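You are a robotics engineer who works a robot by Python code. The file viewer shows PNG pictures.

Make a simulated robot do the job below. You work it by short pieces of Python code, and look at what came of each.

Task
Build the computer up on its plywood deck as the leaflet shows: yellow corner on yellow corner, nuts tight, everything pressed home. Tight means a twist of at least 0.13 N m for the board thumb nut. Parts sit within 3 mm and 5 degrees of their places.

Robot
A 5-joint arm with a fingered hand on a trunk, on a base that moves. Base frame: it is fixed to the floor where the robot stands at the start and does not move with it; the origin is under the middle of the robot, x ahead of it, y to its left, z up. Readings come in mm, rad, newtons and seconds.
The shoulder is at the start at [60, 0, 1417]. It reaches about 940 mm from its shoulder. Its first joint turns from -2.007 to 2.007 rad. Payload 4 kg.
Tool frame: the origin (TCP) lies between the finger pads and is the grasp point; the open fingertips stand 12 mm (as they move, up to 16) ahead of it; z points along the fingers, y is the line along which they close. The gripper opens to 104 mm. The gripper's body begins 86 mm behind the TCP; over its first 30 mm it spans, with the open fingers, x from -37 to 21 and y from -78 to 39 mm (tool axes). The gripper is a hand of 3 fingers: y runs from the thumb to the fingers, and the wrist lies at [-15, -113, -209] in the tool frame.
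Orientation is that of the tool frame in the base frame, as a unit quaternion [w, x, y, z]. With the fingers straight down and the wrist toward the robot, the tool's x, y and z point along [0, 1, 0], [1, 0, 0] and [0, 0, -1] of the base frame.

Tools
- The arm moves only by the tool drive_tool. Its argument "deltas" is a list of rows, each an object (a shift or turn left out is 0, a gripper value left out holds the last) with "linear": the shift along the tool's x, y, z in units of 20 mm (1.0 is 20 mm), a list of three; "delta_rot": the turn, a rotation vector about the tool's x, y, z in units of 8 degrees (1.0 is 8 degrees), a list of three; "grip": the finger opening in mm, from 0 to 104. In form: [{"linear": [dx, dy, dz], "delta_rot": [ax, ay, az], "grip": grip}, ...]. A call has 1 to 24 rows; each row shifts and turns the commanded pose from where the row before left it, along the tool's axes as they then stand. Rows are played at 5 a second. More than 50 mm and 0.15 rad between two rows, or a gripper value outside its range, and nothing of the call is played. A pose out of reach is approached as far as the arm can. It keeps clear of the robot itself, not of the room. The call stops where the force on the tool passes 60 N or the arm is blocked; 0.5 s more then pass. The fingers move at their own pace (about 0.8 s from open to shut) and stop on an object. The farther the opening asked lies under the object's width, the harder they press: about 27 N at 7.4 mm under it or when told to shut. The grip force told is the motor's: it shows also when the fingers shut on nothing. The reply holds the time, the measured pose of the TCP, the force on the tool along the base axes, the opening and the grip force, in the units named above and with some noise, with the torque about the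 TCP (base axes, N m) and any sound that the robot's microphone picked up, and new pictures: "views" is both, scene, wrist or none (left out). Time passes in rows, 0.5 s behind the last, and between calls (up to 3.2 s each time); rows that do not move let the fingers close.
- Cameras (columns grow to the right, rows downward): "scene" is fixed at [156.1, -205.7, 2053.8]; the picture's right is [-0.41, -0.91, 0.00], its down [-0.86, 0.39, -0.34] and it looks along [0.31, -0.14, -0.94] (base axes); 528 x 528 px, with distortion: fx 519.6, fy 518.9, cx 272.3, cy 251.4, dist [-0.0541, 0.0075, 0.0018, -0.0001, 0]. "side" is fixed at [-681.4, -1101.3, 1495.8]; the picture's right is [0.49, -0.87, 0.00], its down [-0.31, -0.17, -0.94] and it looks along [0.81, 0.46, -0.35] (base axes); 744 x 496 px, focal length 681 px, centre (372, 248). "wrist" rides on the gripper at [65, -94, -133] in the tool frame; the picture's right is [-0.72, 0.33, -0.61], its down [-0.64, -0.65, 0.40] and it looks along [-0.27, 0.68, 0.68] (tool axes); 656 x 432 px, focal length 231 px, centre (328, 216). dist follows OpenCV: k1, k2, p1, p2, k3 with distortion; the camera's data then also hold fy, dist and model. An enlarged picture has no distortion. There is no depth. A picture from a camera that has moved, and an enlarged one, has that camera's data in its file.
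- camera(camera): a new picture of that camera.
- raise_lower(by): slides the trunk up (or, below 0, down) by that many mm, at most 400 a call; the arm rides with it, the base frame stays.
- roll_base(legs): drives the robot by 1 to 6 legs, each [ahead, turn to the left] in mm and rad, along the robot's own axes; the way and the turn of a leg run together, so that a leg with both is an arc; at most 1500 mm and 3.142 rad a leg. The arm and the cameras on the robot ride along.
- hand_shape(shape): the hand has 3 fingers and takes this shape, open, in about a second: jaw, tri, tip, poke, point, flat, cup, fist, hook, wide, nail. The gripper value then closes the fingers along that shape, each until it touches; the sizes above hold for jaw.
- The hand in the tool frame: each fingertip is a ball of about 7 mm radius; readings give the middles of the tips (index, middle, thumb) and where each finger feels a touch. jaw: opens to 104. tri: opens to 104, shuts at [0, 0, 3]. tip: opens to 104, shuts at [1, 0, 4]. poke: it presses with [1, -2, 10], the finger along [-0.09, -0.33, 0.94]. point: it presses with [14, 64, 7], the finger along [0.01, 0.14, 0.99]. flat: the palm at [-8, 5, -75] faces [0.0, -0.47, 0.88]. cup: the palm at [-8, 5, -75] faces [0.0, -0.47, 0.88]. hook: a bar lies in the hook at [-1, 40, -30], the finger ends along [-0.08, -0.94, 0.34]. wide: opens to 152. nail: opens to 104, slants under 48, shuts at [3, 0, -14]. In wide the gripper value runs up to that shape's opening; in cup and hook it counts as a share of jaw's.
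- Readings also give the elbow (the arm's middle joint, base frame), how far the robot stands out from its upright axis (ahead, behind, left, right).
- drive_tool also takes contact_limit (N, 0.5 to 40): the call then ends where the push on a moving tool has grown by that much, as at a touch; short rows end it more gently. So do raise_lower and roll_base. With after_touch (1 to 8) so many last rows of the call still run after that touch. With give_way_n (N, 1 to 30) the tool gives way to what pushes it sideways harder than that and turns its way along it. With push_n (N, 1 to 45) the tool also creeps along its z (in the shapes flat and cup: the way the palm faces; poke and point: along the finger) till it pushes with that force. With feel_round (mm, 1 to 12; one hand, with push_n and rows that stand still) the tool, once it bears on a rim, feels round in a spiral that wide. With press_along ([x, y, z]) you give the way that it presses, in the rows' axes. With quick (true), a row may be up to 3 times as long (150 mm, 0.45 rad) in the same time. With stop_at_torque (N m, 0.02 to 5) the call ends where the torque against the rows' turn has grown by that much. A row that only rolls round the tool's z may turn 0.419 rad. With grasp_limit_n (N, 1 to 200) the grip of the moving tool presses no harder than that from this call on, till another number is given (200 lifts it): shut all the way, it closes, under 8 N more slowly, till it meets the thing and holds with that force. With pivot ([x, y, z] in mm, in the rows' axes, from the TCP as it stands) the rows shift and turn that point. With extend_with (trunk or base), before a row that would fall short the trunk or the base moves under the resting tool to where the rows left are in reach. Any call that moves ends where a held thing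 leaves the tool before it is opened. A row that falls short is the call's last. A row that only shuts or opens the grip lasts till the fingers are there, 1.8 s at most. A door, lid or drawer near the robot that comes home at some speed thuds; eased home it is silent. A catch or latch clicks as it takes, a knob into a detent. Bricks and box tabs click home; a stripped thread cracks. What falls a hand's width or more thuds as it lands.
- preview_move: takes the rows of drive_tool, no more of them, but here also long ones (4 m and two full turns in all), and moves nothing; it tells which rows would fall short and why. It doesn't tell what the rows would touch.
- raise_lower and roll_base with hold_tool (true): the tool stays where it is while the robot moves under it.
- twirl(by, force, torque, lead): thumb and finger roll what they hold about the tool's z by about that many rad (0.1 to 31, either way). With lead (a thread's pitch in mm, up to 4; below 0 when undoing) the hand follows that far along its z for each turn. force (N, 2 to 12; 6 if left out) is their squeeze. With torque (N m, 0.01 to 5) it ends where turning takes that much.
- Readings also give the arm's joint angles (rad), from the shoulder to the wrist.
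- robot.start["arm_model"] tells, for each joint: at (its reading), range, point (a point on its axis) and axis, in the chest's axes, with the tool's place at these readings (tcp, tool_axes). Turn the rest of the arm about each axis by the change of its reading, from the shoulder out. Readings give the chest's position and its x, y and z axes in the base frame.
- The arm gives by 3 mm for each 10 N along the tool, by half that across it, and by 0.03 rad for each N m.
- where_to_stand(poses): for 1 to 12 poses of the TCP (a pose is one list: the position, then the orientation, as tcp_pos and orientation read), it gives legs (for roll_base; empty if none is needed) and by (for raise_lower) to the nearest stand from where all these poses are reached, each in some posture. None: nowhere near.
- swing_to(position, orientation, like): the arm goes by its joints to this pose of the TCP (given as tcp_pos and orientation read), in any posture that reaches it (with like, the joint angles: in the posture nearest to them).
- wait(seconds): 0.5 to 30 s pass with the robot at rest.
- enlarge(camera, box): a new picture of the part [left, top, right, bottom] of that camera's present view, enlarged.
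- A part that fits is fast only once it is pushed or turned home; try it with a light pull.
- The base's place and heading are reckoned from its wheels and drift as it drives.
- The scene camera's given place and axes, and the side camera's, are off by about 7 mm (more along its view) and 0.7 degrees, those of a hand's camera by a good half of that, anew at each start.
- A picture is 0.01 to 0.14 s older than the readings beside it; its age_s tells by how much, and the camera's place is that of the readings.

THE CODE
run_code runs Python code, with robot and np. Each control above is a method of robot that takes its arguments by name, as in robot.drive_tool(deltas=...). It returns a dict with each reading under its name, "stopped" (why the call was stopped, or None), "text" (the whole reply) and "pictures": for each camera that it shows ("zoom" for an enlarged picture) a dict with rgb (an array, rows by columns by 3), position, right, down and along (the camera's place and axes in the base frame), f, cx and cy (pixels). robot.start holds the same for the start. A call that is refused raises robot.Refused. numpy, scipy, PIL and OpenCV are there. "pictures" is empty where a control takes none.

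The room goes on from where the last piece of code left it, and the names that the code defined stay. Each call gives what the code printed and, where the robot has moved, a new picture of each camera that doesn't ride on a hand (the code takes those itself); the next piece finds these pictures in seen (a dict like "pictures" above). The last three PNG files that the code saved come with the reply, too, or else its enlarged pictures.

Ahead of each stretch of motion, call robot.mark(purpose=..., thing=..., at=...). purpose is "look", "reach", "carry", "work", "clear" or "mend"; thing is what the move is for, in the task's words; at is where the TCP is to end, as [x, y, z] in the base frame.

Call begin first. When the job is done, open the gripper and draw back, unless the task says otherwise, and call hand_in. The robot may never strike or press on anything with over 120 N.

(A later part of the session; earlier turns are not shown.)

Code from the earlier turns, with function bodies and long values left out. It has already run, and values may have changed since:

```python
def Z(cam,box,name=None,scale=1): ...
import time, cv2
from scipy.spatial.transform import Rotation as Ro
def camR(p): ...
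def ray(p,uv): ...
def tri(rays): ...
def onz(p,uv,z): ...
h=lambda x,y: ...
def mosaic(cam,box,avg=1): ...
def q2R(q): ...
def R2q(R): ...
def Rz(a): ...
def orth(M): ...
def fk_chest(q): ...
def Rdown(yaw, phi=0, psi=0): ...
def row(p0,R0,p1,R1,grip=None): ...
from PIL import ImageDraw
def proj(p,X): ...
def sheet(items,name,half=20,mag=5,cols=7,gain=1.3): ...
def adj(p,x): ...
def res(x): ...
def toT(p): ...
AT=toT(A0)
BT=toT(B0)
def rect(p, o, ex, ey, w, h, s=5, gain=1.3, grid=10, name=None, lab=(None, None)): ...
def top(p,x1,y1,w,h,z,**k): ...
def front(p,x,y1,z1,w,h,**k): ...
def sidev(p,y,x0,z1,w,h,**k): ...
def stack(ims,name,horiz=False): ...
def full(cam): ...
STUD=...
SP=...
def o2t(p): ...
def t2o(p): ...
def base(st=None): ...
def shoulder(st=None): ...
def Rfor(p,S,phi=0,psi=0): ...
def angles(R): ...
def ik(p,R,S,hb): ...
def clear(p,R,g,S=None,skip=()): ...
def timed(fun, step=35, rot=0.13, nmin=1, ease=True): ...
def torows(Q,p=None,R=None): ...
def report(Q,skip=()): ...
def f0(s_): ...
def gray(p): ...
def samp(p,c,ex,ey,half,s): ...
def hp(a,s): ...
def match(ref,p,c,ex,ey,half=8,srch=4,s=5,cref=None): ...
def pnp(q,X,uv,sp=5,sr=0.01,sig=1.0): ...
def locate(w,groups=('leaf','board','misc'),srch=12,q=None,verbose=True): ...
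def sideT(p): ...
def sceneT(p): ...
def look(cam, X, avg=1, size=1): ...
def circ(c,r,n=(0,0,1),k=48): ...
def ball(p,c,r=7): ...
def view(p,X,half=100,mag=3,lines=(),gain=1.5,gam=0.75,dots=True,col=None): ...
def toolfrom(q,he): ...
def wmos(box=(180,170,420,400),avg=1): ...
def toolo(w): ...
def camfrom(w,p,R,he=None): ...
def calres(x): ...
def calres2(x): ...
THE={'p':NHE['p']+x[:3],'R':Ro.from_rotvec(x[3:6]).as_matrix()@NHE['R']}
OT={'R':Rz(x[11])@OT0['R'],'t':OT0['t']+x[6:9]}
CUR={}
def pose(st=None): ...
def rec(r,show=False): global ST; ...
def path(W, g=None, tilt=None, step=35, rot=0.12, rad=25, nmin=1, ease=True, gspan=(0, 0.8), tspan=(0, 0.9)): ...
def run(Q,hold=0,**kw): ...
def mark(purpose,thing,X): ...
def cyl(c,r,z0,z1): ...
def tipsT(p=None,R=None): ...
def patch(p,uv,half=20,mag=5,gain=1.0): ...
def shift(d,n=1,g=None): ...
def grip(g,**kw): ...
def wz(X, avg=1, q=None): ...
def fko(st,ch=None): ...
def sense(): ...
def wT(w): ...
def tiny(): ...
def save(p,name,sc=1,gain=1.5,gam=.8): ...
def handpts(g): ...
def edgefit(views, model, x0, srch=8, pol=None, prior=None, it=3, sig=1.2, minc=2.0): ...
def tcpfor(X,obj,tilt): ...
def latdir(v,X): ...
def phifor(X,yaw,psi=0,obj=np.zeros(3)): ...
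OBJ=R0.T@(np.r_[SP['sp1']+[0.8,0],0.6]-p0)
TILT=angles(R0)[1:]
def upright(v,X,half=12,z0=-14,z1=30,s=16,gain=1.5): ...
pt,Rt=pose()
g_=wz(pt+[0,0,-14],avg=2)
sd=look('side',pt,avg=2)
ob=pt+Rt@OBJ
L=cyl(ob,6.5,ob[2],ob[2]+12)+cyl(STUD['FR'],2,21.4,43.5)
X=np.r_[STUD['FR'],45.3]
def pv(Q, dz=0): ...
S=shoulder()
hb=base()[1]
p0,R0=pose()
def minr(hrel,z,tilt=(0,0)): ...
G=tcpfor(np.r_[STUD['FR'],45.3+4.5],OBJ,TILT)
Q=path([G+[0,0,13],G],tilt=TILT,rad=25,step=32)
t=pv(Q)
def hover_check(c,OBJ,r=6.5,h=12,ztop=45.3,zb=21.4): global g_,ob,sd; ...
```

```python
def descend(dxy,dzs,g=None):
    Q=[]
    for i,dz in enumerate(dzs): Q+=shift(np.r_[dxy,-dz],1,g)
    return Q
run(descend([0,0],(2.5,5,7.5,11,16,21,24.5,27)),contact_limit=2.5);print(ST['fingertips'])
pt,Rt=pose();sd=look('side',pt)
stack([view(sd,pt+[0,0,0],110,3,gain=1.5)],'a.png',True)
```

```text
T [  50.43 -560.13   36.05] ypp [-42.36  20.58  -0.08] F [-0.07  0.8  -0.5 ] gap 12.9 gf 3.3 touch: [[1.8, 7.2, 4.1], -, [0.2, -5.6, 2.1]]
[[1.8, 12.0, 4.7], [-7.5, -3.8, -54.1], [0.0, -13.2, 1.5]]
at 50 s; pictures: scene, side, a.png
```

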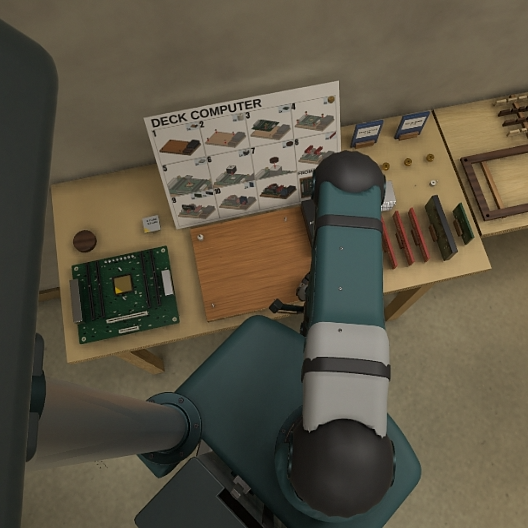

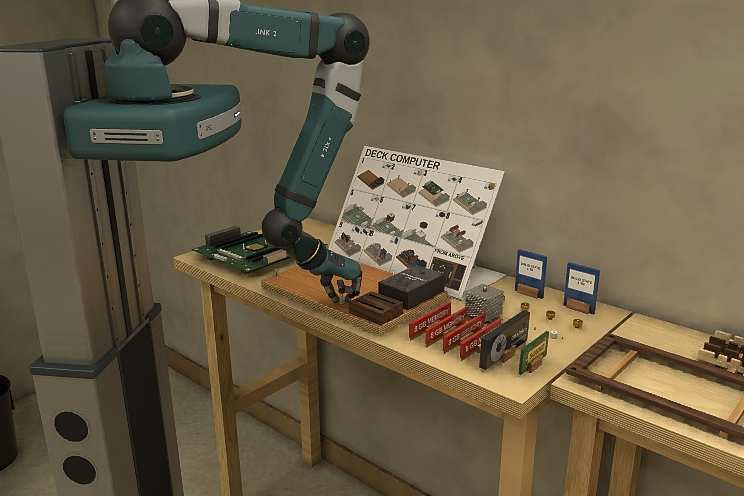

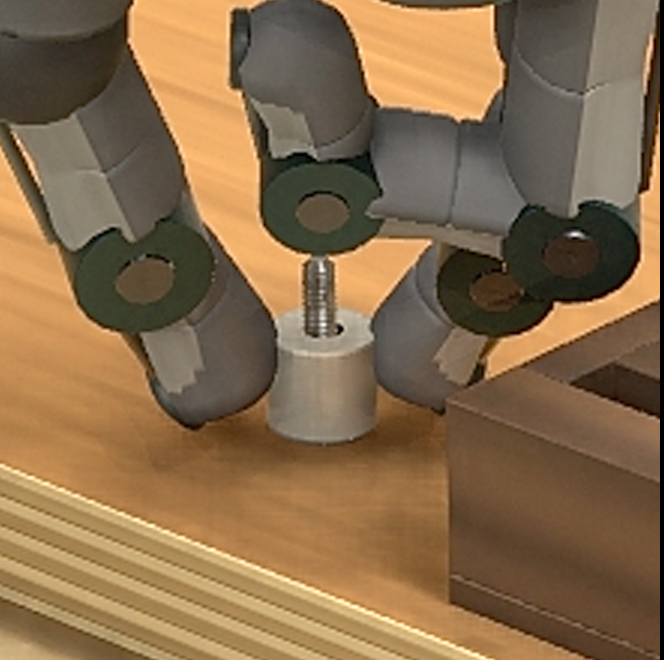

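```python
p0,R0=pose();mark('clear','spacer',p0+[0,0,45])
PIN=np.array([0.8,-0.6,3.3]);G=tcpfor(np.r_[SP['sp4'],9.2],PIN,(0,0))
Q=path([p0+[0,0,75],[170,-780,118],G+[0,0,92]],tilt=(0,0),g=25,rad=45,step=42,gspan=(0,0.01),tspan=(.15,.8));Q=[(p0-[0,0,1.5],R0,25),(p0-[0,0,1.5],R0,25)]+[(a,b,25) for a,b,c in Q]
report(Q[3:]);t=pv(Q);print(t)
if t.startswith('every'):
    run(Q[:4]);mark('reach','spacer',G)
    run(path([p0+[0,0,75],[170,-780,118],G+[0,0,92]],tilt=(0,0),rad=45,step=42,tspan=(.05,.8)))
    rec(robot.raise_lower(by=-72))
    pt,Rt=pose();g_=wz(pt+[0,0,-12]);sd=look('side',pt);TT=tipsT()
    x,inf=edgefit([g_],lambda x,vi:[circ([x[0],x[1],12],6.5),circ([x[0],x[1],12],2.3,k=20)],SP['sp4'],srch=14);print(x-SP['sp4'],inf)
    stack([view(g_,(pt+G)/2,200,1.5,cyl(x,6.5,0,12)+[ball(g_,t) for t in TT[[0,2]]],gain=1.5),view(sd,pt+[0,0,10],200,1.5,[ball(sd,t) for t in TT[[0,2]]],gain=1.5)],'a.png',True)
```

```text
rows 13 clear (33.6, 'hs', 1, 7) | q (array([-0.66,  1.2 ,  0.95, -1.21,  0.  ]), array([-0.25,  1.52,  2.25,  0.03,  0.56]), 652)
every row is in reach
T [  53.27 -567.61   94.74] ypp [-43.4   20.56  -0.03] F [ 0.06 -0.29 -0.5 ] gap 24.4 gf 0.0
T [ 245.33 -950.32  104.83] ypp [-42.06  -0.11  -0.28] F [-0.15 -0.24 -0.1 ] gap 24.4 gf 0.1
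T [ 244.4  -949.43   31.61] ypp [-42.11  -0.07  -0.16] F [0.35 0.28 0.4 ] gap 24.4 gf 0.0
[0.79 1.32] (68, 58, 0.3)
at 56 s; pictures: scene, side, a.png
```

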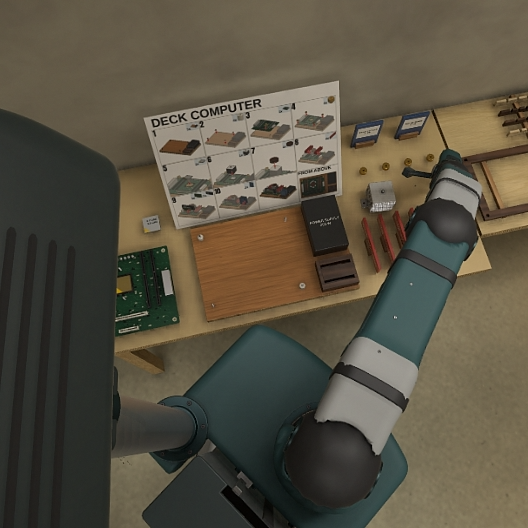

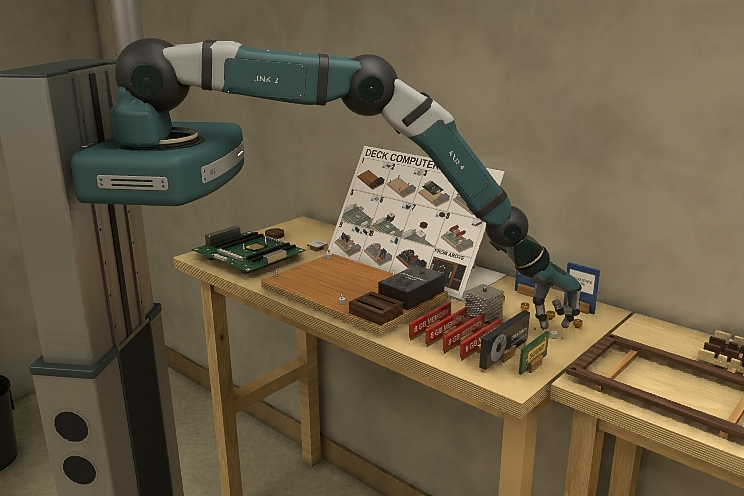

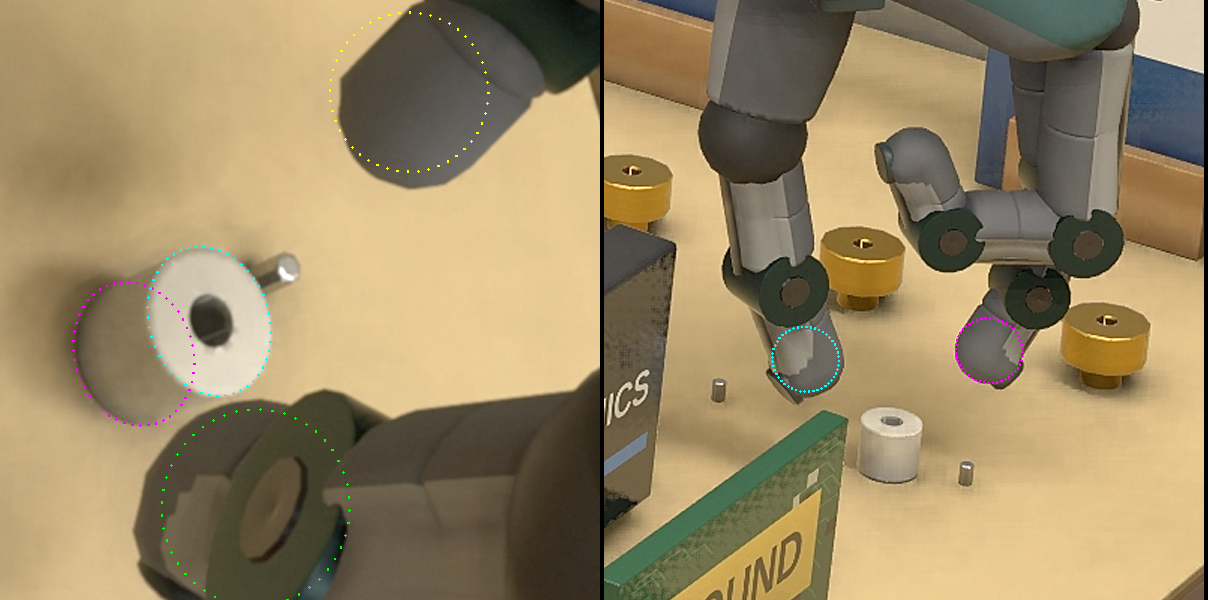

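```python
NUT={'n%d'%(i+1):np.array([315.15,-784.9-60*i]) for i in range(4)}
stack([top(AT,v[0]+13,v[1]+13,26,26,15.12,s=11,grid=5) for k,v in NUT.items()]+[upright(BT,np.r_[NUT['n3'],0],half=14,z0=-4,z1=20,s=12)],'b.png',True)
def fixpose(w,lines,srch=14,sp=2.,sr=0.002,apply=True):
    # shift/turn the hand so that known table lines fit the wrist picture
    q=wT(w);p_,R_=pose()
    def model(x,vi):
        Rr=Ro.from_rotvec(x[3:6]/100).as_matrix();return [(L-p_-x[:3])@Rr+p_ for L in lines]
    x,inf=edgefit([q],model,np.zeros(6),srch=srch,prior=[sp]*3+[sr*100]*3)
    print('hand is off by',x[:3],np.degrees(x[3:]/100),inf)
    if apply: OT['t']=OT['t']+x[:3]
    return x
w=wmos((150,90,400,330))
L=[circ(np.r_[SP['sp4'],12],6.5),circ(np.r_[SP['sp4'],12],2.3,k=20)]+[circ(np.r_[NUT[k],15.12],10.75) for k in ('n2','n3','n4')]
x=fixpose(w,L)
g_=wT(w);view(g_,[280,-930,10],700,.6,L).save('a.png')
```

```text
hand is off by [-1.44  1.02  3.09] [ 0.05 -0.61  0.49] (109, 71, 0.8)
at 56 s; pictures: b.png, a.png
```

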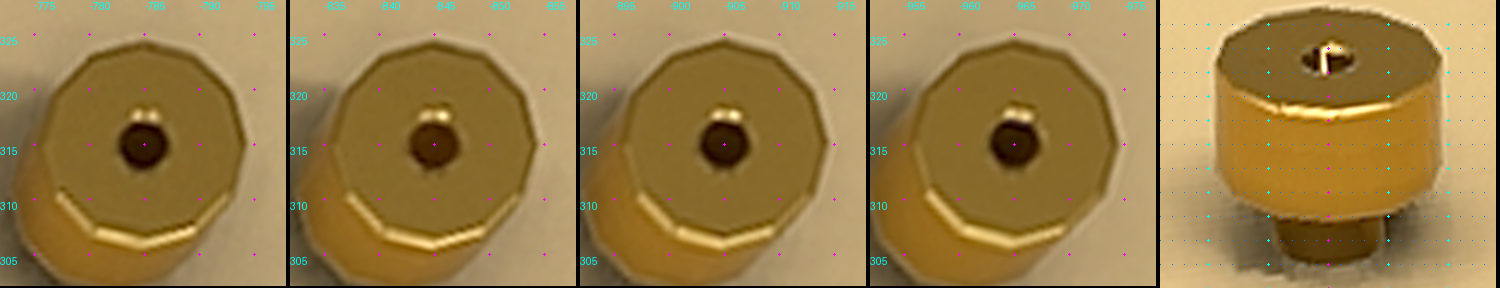

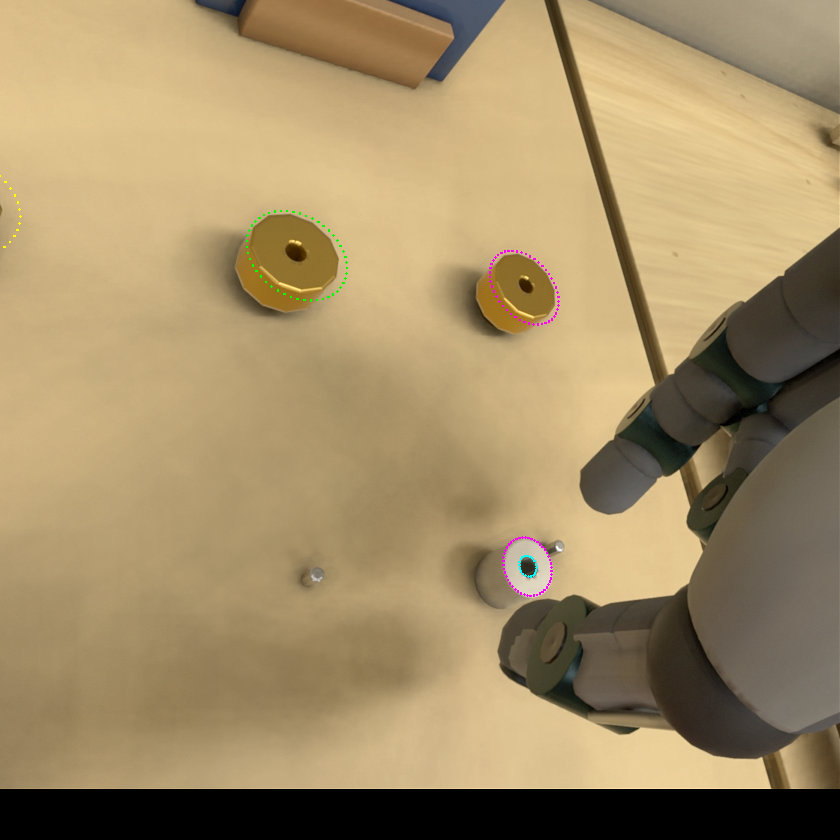

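```python
OT['t']=OT['t']-x[:3]
def seg(a,b,n=12,m=0.12):
    a=np.array(a,float);b=np.array(b,float);return a+(b-a)*np.linspace(m,1-m,n)[:,None]
def gon(c,r,z,k=12,a0=0,n=4):
    V=[np.r_[np.array(c[:2])+r*np.array([np.cos(a0+2*np.pi*i/k),np.sin(a0+2*np.pi*i/k)]),z] for i in range(k+1)]
    return [seg(V[i],V[i+1],n,.2) for i in range(k)]
L=[circ(np.r_[SP['sp4'],12],6.5),circ(np.r_[SP['sp4'],12],2.3,k=20)]+sum([gon(NUT[k],9.3,14.8)+[circ(np.r_[NUT[k],14.8],2.3,k=20)] for k in ('n2','n3','n4')],[])
x=fixpose(w,L,sr=0.001)
g_=wT(w);view(g_,[285,-925,10],420,1,L,col=0).save('a.png')
```

```text
hand is off by [-0.87 -0.55  1.03] [0.02 0.19 0.05] (234, 148, 0.64)
at 56 s; pictures: a.png
```

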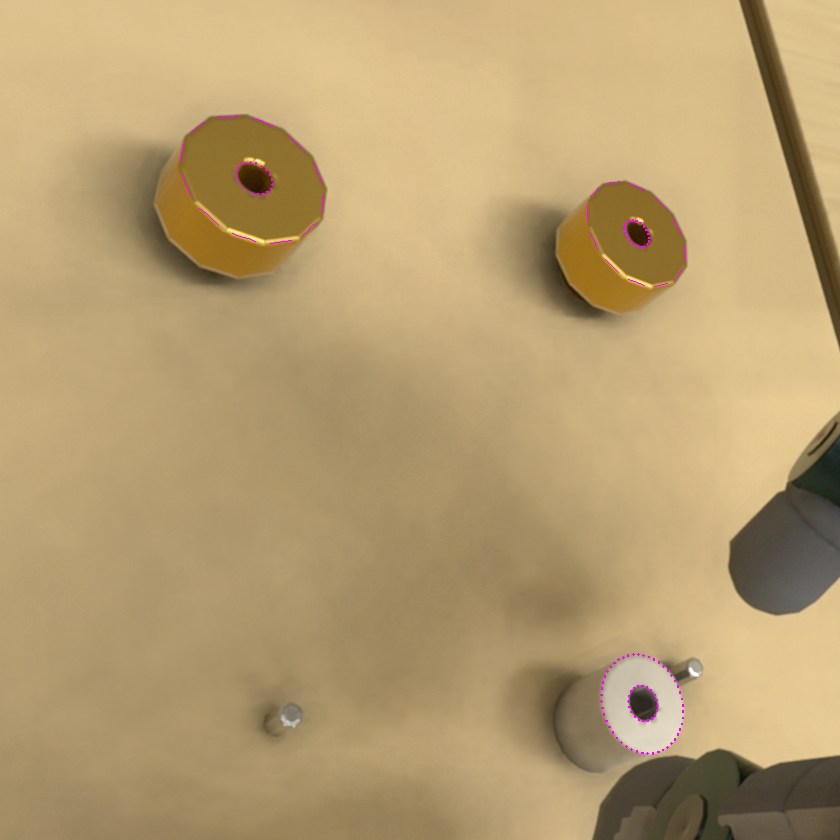

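```python
G=tcpfor(np.r_[SP['sp4'],9.0],PIN,(0,0))
run(path([G+[0,0,11],G],tilt=(0,0),step=7,rad=4,tspan=(0,.5)),contact_limit=2.5)
pt,Rt=pose();g_=wz(pt+[0,0,-4])
x,inf=edgefit([g_],lambda x,vi:[circ([x[0],x[1],12],6.5),circ([x[0],x[1],12],2.3,k=20)],SP['sp4'],srch=12);c=Rt.T@(np.r_[x,9]-pt);print(x-SP['sp4'],inf,c,ST['fingertips'])
im1=view(g_,pt+[0,0,-5],160,1.6,cyl(x,6.5,0,12),gain=1.5)
if abs(c[0]-0.8)<1.2:
    r=grip(9,grasp_limit_n=3);print(r['fingertips'])
pt,Rt=pose();g_=wz(pt+[0,0,-4]);sd=look('side',pt)
stack([im1,view(g_,pt+[0,0,-5],160,1.6,cyl(x,6.5,0,12),gain=1.5),view(sd,pt+[0,0,-3],85,3,cyl(SP['sp4'],6.5,0,12),gain=1.5)],'a.png',True)
```

```text
T [ 246.15 -950.05   13.88] ypp [-42.41   0.24   0.07] F [-1.17 -0.76  0.5 ] gap 25.6 gf 0.1 stopped in row 5: the force on the tool changed by as much as was asked; the commanded pose now lies on the row's line, as far along as the tool got
[ 1.62 -1.09] (70, 43, 0.75) [-0.08  0.29  4.88] [[0.9, 20.8, 4.0], [-8.5, -3.7, -46.3], [-0.3, -21.0, 2.8]]
T [ 246.17 -950.03   13.88] ypp [-42.4    0.24   0.07] F [0.88 0.19 0.3 ] gap 11.4 gf 3.1 mean force: [0.15, 0.22, 0.53] touch: [[0.9, 5.1, 5.4], -, [0.7, -8.1, 3.4]]
[[1.0, 9.9, 3.7], [-8.8, -4.1, -50.6], [-0.1, -14.2, 1.9]]
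at 59 s; pictures: scene, side, a.png
```

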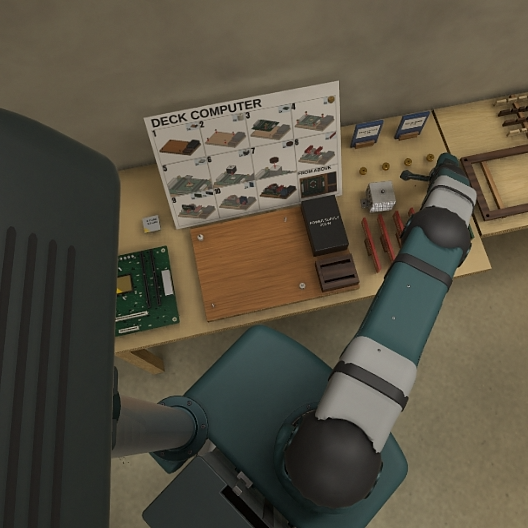

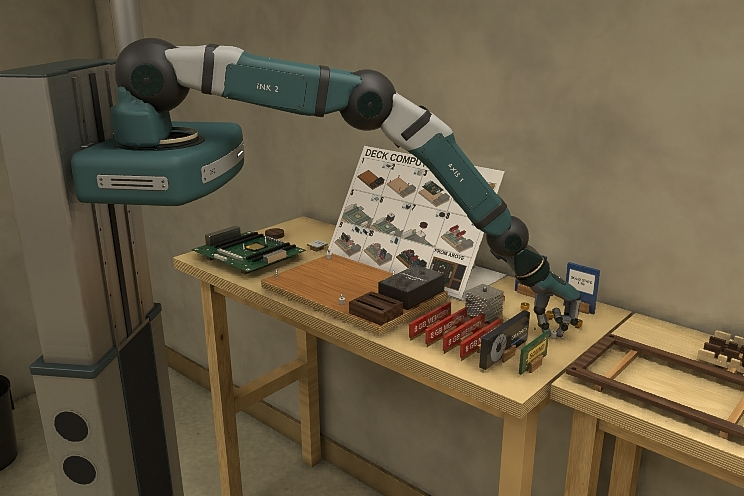

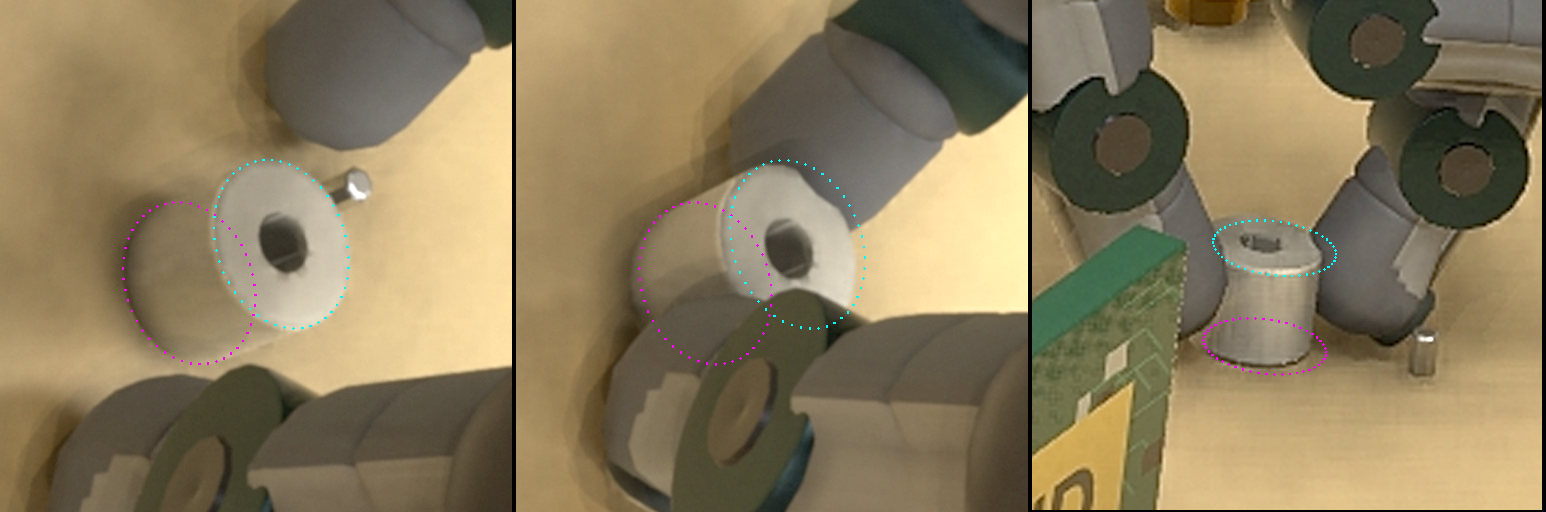

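```python
OT['t']=OT['t']-np.array([-0.5,-0.3,1.0])
p0,R0=pose();g_=wT(g_)
x,inf=edgefit([g_],lambda x,vi:[circ([x[0],x[1],12.2],6.5),circ([x[0],x[1],12.2],2.3,k=20)],SP['sp4'],srch=12);print(x-SP['sp4'],inf)
OBJ=R0.T@(np.r_[x,0.2]-p0);TILT=angles(R0)[1:];print(OBJ)
G=tcpfor(np.r_[STUD['BR'],45.3+4.5],OBJ,TILT)
mark('carry','spacer',G-[0,0,28])
Q=path([p0+[0,0,92],np.r_[G[:2],105],G],tilt=TILT,rad=35,step=36);report(Q[2:]);t=pv(Q);print(t)
if t.startswith('every'):
    run(Q);hover_check(STUD['BR'],OBJ)
```

```text
[0.95 1.59] (45, 16, 1.52)
[ 0.82 -2.16 12.69]
rows 14 clear (19.4, 'psu', 3, 13) | q (array([-0.81,  1.04,  1.16, -0.53,  0.01]), array([-0.26,  1.32,  1.94,  0.02,  0.01]), 622)
every row is in reach
T [ 219.98 -558.99   61.12] ypp [-9.85  0.1   0.35] F [ 0.47 -0.31 -0.1 ] gap 11.3 gf 3.1 touch: [[0.5, 3.5, 4.2], -, [1.5, -7.9, 2.7]]
obj [ 217.91 -557.78   48.45] [-2.19  1.02] ns [ 0.64 -0.77] nw [-0.73 -0.69]
at 63 s; pictures: scene, side, a.png
```

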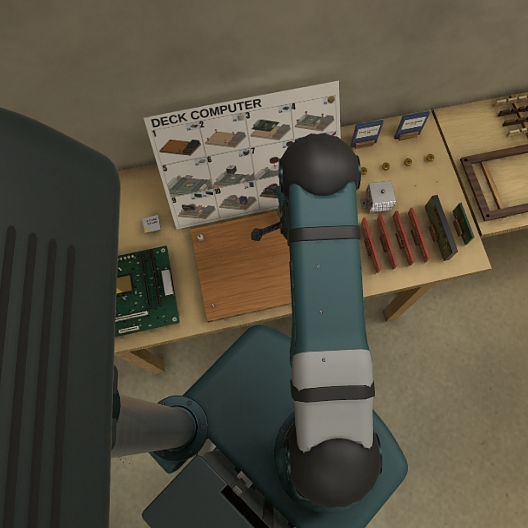

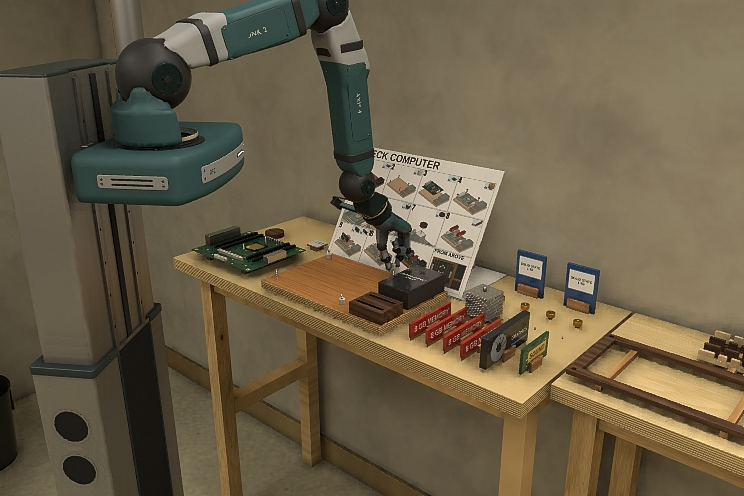

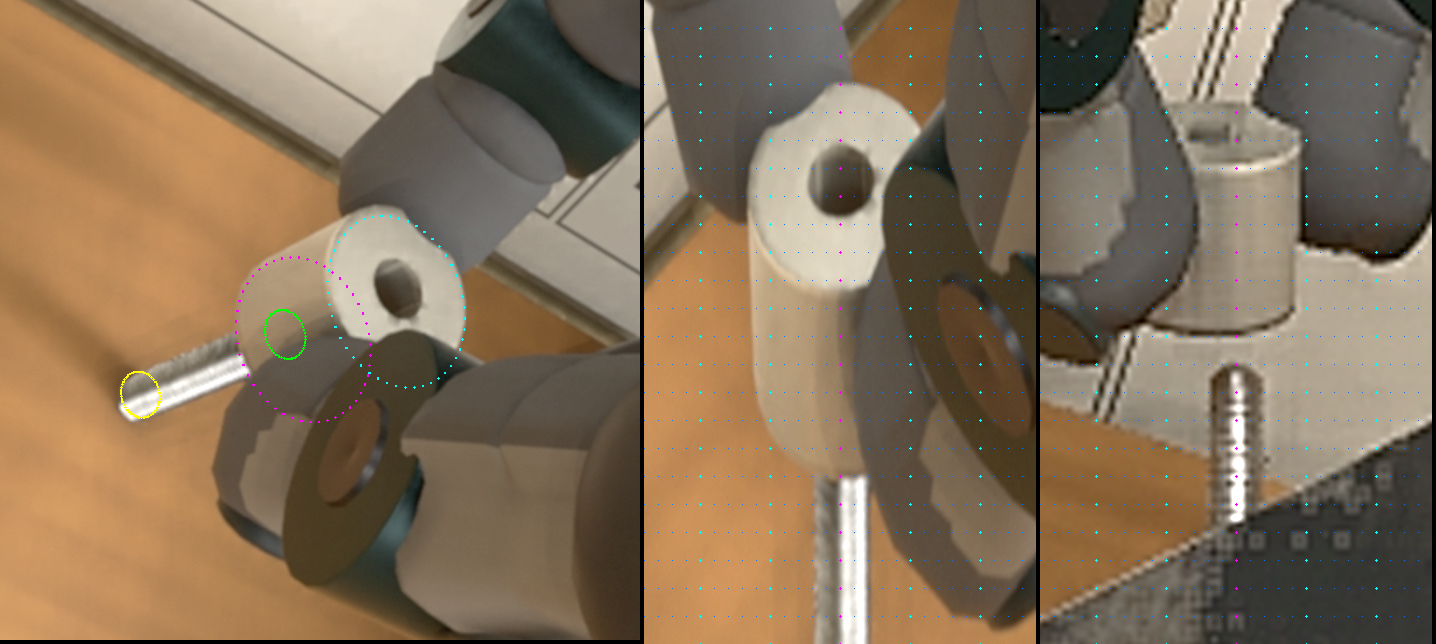

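```python
def err(es,ew): return np.linalg.solve(np.array([latdir(sd,ob),latdir(g_,ob)]),[es,ew])
e=err(-2.3,0.1);print(e)
run(descend(-e,(1.5,3,5.5,8,12,17,22,25,27)),contact_limit=2.5);print(ST['fingertips'])
pt,Rt=pose();g_=wz(pt+[0,0,-4]);sd=look('side',pt)
stack([view(g_,pt+[0,0,-4],200,1.3,gain=1.5),view(sd,pt+[0,0,8],65,4,gain=1.5)],'a.png',True)
```

```text
[-1.66  1.61]
T [ 222.75 -561.07   35.79] ypp [-9.98  0.06  0.24] F [-2.   -0.22 -0.9 ] gap 10.9 gf 3.6 touch: [[0.8, 4.0, 4.1], -, [1.7, -8.1, 2.5]]
[[1.2, 8.7, 4.2], [-9.0, -3.4, -53.0], [0.3, -15.1, 1.8]]
at 65 s; pictures: scene, side, a.png
```

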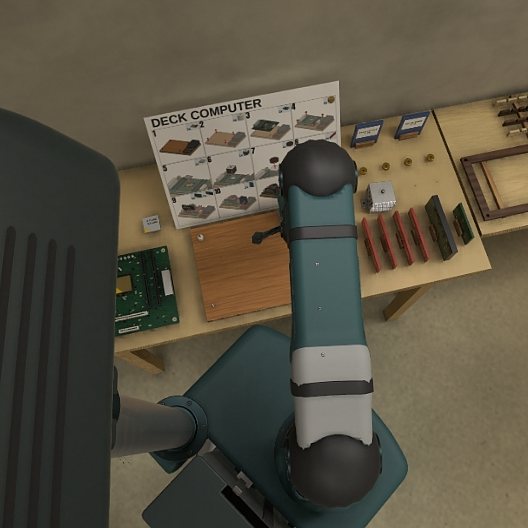

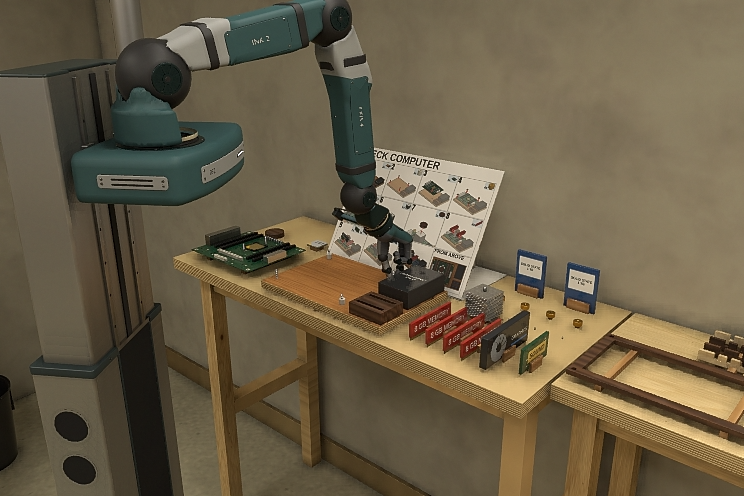

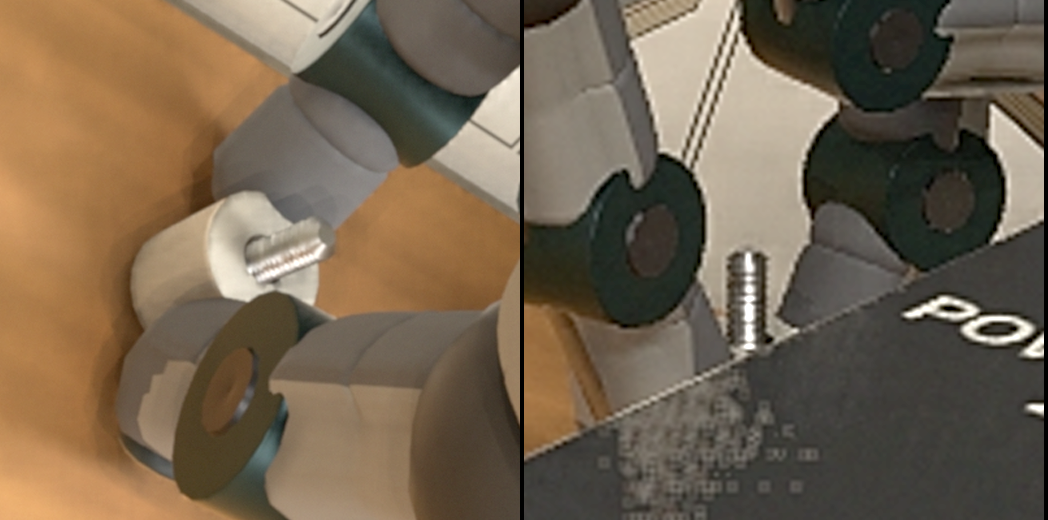

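```python
for n,uv in [('Lrail FL',(880,746)),('Lrail FR',(903.5,752)),('Rrail FL',(1086.5,827.5)),('Rrail FR',(1111,835)),('Rrail BR',(1387,735))]: print(n,onz(BT,uv,0))
from matplotlib.path import Path as MP
```

```text
Lrail FL [ 48.71 -78.32   0.  ]
Lrail FR [ 51.09 -91.77   0.  ]
Rrail FL [  49.51 -217.83    0.  ]
Rrail FR [  51.03 -231.67    0.  ]
Rrail BR [ 199.35 -233.11    0.  ]
Traceback (most recent call last):
  File "code50", line 3, in <module>
    from matplotlib.path import Path as MP
ModuleNotFoundError: No module named 'matplotlib'
at 65 s; pictures: none, as the robot has not moved
```

```python
HM=np.zeros((432,656),np.uint8);cv2.fillPoly(HM,[np.array([(300,290),(325,235),(420,155),(656,220),(656,432),(600,432),(470,300),(370,330)])],1)
GX,GY=np.meshgrid(np.arange(40,221,15.),np.arange(-48,-265,-15.));GP=np.c_[GX.ravel(),GY.ravel(),np.full(GX.size,4.)]
GP=GP[~((GP[:,0]>45)&(GP[:,0]<205)&((abs(GP[:,1]+85)<13)|(abs(GP[:,1]+225)<13)))&(GP[:,1]>-215)]
def vis(p_,R_):
    c=camfrom(CUR['w'],p_,R_);C=c['position'];d=(GP-C)@c['along'];uv=proj(c,GP)
    ok=(d>0)&(uv[:,0]>3)&(uv[:,0]<652)&(uv[:,1]>3)&(uv[:,1]<428)
    ok[ok]&=HM[uv[ok,1].astype(int),uv[ok,0].astype(int)]==0
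    t=np.linspace(0,1,60)[None,:,None];Lp=C+(GP[:,None]-C)*t
    inb=(Lp[...,0]>29.5)&(Lp[...,0]<220)&(Lp[...,1]<-40)&(Lp[...,1]>-269)
    ok&=~(inb&(Lp[...,2]>22)).any(1);ok&=~((Lp[...,0]>50)&(Lp[...,0]<200)&((abs(Lp[...,1]+85)<7)|(abs(Lp[...,1]+225)<7))).any(1)
    ok&=~((Lp[...,0]>0)&(Lp[...,1]<0)&(Lp[...,2]<0)).any(1)
    return ok,C
S=shoulder();hb=base()[1];res_=[]
for x_ in (-60,-80,-100):
  for y_ in np.arange(-200,121,40):
    for ph in np.radians([0,15,30,45,60]):
      for ps in np.radians([-30,-15,0,15]):
        p_=np.array([x_,y_,0.]);R_=Rfor(p_,S,ph,ps);p_[2]=22-(R_@THE['p'])[2]
        k=ik(p_,R_,S,hb)
        if k is None or abs(k[0][0])>1.93 or abs(k[0][3])>1.95: continue
        if clear(p_,R_,25,S)[0]<25: continue
        ok,C=vis(p_,R_);res_.append((round(ok.mean(),2),p_.round(),np.degrees([ph,ps]),C.round(),k[0].round(2)))
res_.sort(key=lambda a:-a[0])
for a in res_[:12]: print(a)
```

```text
(np.float64(0.85), array([ -80., -160., -118.]), array([15.,  0.]), array([-175., -185.,   22.]), array([-1.92,  1.72,  1.73, -1.  ,  0.42]))
(np.float64(0.84), array([ -80., -160.,  -93.]), array([ 30., -15.]), array([-193., -218.,   22.]), array([-1.91,  1.87,  1.72, -1.48,  0.6 ]))
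(np.float64(0.84), array([-100., -200., -118.]), array([15.,  0.]), array([-195., -223.,   22.]), array([-1.89,  1.75,  1.82, -1.12,  0.42]))
(np.float64(0.83), array([ -80., -200., -118.]), array([15.,  0.]), array([-176., -219.,   22.]), array([-1.85,  1.74,  1.8 , -1.09,  0.42]))
(np.float64(0.83), array([ -80., -160., -116.]), array([45.,  0.]), array([-165., -215.,   22.]), array([-1.89,  1.93,  1.62, -1.39,  1.03]))
(np.float64(0.82), array([ -80., -160.,  -87.]), array([ 45., -15.]), array([-191., -231.,   22.]), array([-1.9 ,  1.97,  1.63, -1.63,  0.84]))
(np.float64(0.82), array([ -80., -160., -100.]), array([60.,  0.]), array([-168., -241.,   22.]), array([-1.89,  2.04,  1.53, -1.6 ,  1.24]))
(np.float64(0.81), array([ -80., -200.,  -89.]), array([ 15., -15.]), array([-202., -246.,   22.]), array([-1.86,  1.81,  1.84, -1.45,  0.31]))
(np.float64(0.81), array([ -80., -200.,  -93.]), array([ 30., -15.]), array([-196., -250.,   22.]), array([-1.84,  1.9 ,  1.77, -1.56,  0.6 ]))
(np.float64(0.8), array([ -80., -200., -116.]), array([45.,  0.]), array([-169., -249.,   22.]), array([-1.82,  1.97,  1.67, -1.47,  1.03]))
(np.float64(0.8), array([ -80., -160.,  -72.]), array([ 60., -15.]), array([-191., -249.,   22.]), array([-1.89,  2.07,  1.53, -1.79,  1.03]))
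(np.float64(0.8), array([-100., -200.,  -93.]), array([ 30., -15.]), array([-214., -255.,   22.]), array([-1.88,  1.92,  1.78, -1.59,  0.6 ]))
at 65 s; pictures: none, as the robot has not moved
```

```python
p0,R0=pose();GL=np.array([-72,-165,-114.])
Q=path([p0+[0,0,55],[110,-300,90],[-68,-160,70],GL],tilt=(np.radians(16),0),rad=60,step=45,tspan=(.75,.98));Q=[(p0-[0,0,1.],R0,24)]*2+[(a,b,24) for a,b,c in Q]
report(Q[4:]);t=pv(Q);print(t)
if t.startswith('every'):
    mark('mend','spacer',GL);run(Q)
    w=mosaic('wrist',[60,0,656,250]);save(w,'a.png',.45)
    save(full('wrist'),'b.png',1.5)
```

```text
rows 17 clear (17.2, 'table', 5, 14) | q (array([-1.92,  1.04,  1.75, -1.02,  0.  ]), array([-0.93,  1.71,  2.26, -0.59,  0.45]), 503)
every row is in reach
T [ -71.54 -164.44 -113.87] ypp [31.6  16.25 -0.22] F [ 0.65 -0.17  0.2 ] gap 25.6 gf 0.1
at 69 s; pictures: scene, side, a.png, b.png
```

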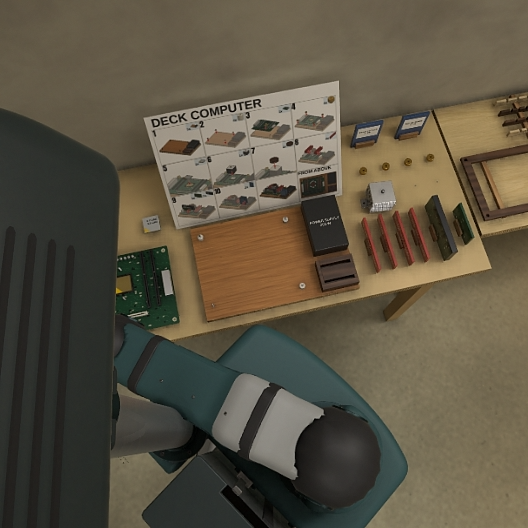

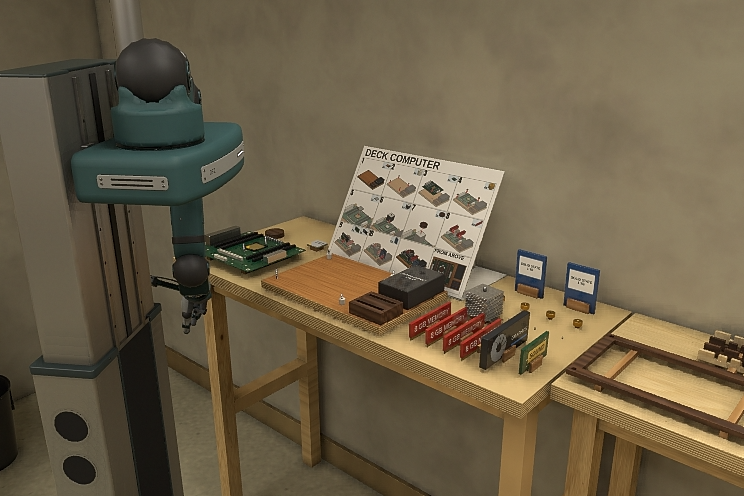

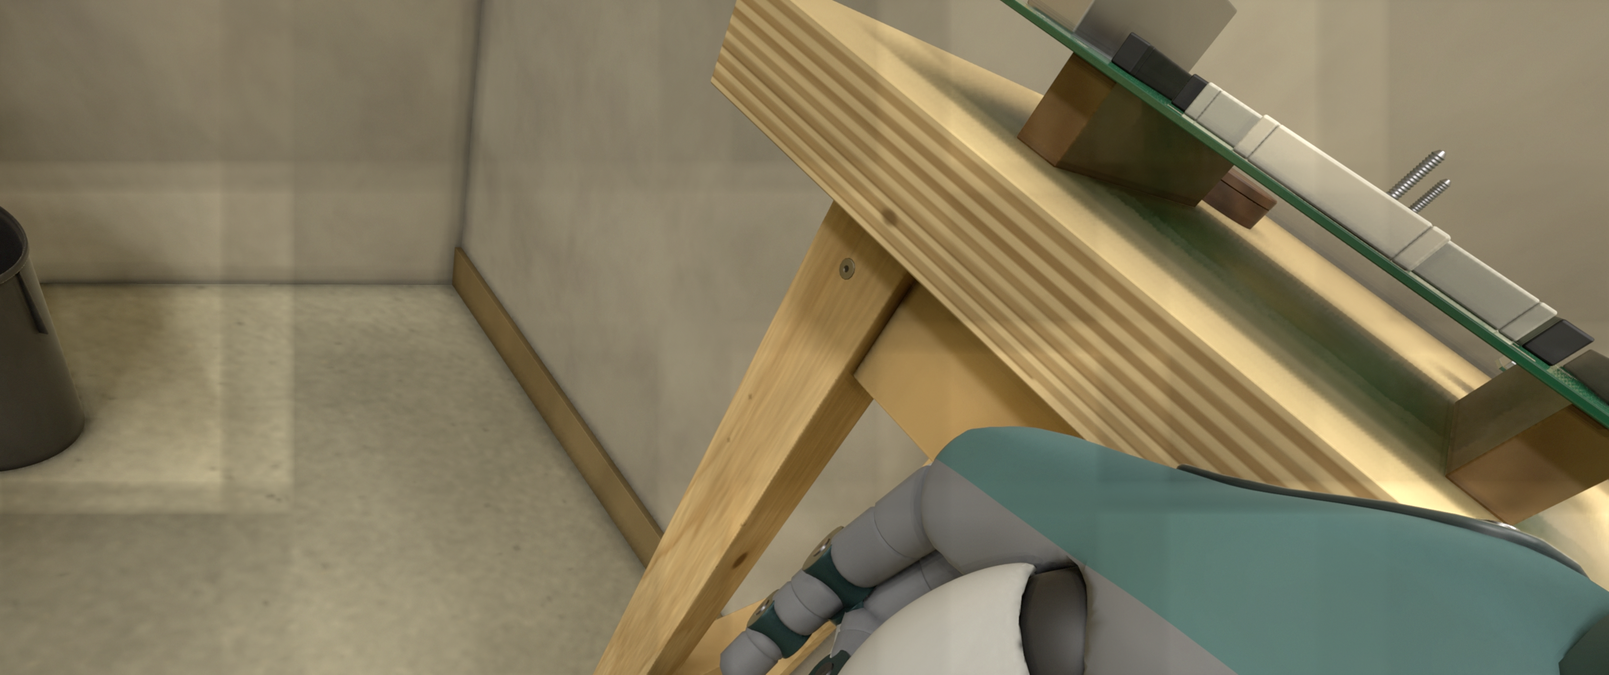

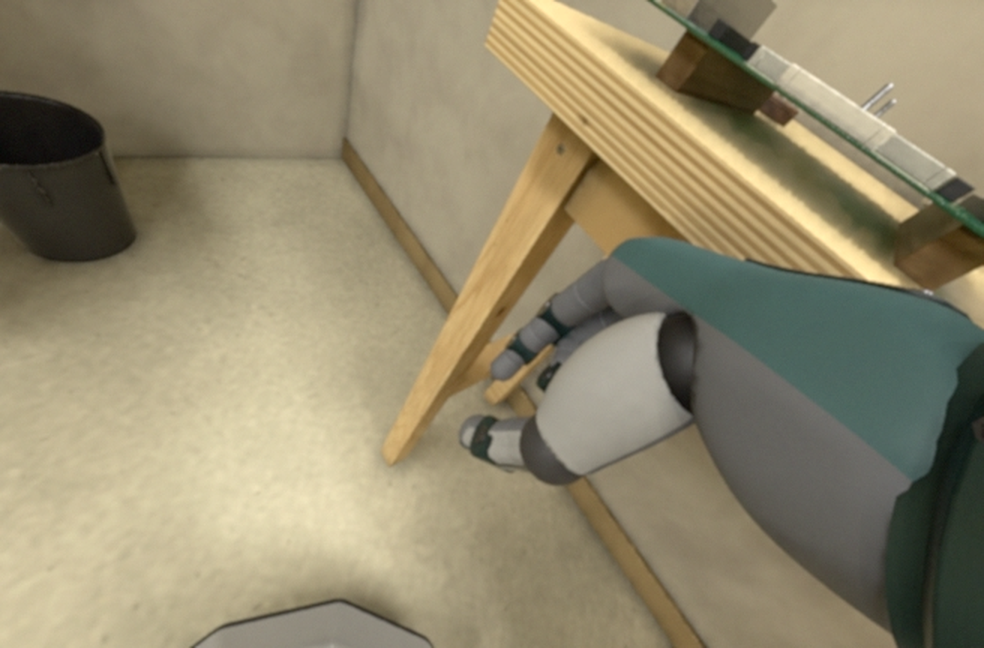

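```python
w=mosaic('wrist',[0,90,480,432]);save(w,'a.png',.6,gain=1.2)
w2=mosaic('wrist',[370,0,590,110],avg=2);save(w2,'b.png',1.1,gain=1.4)
```

```text
at 69 s; pictures: a.png, b.png
```

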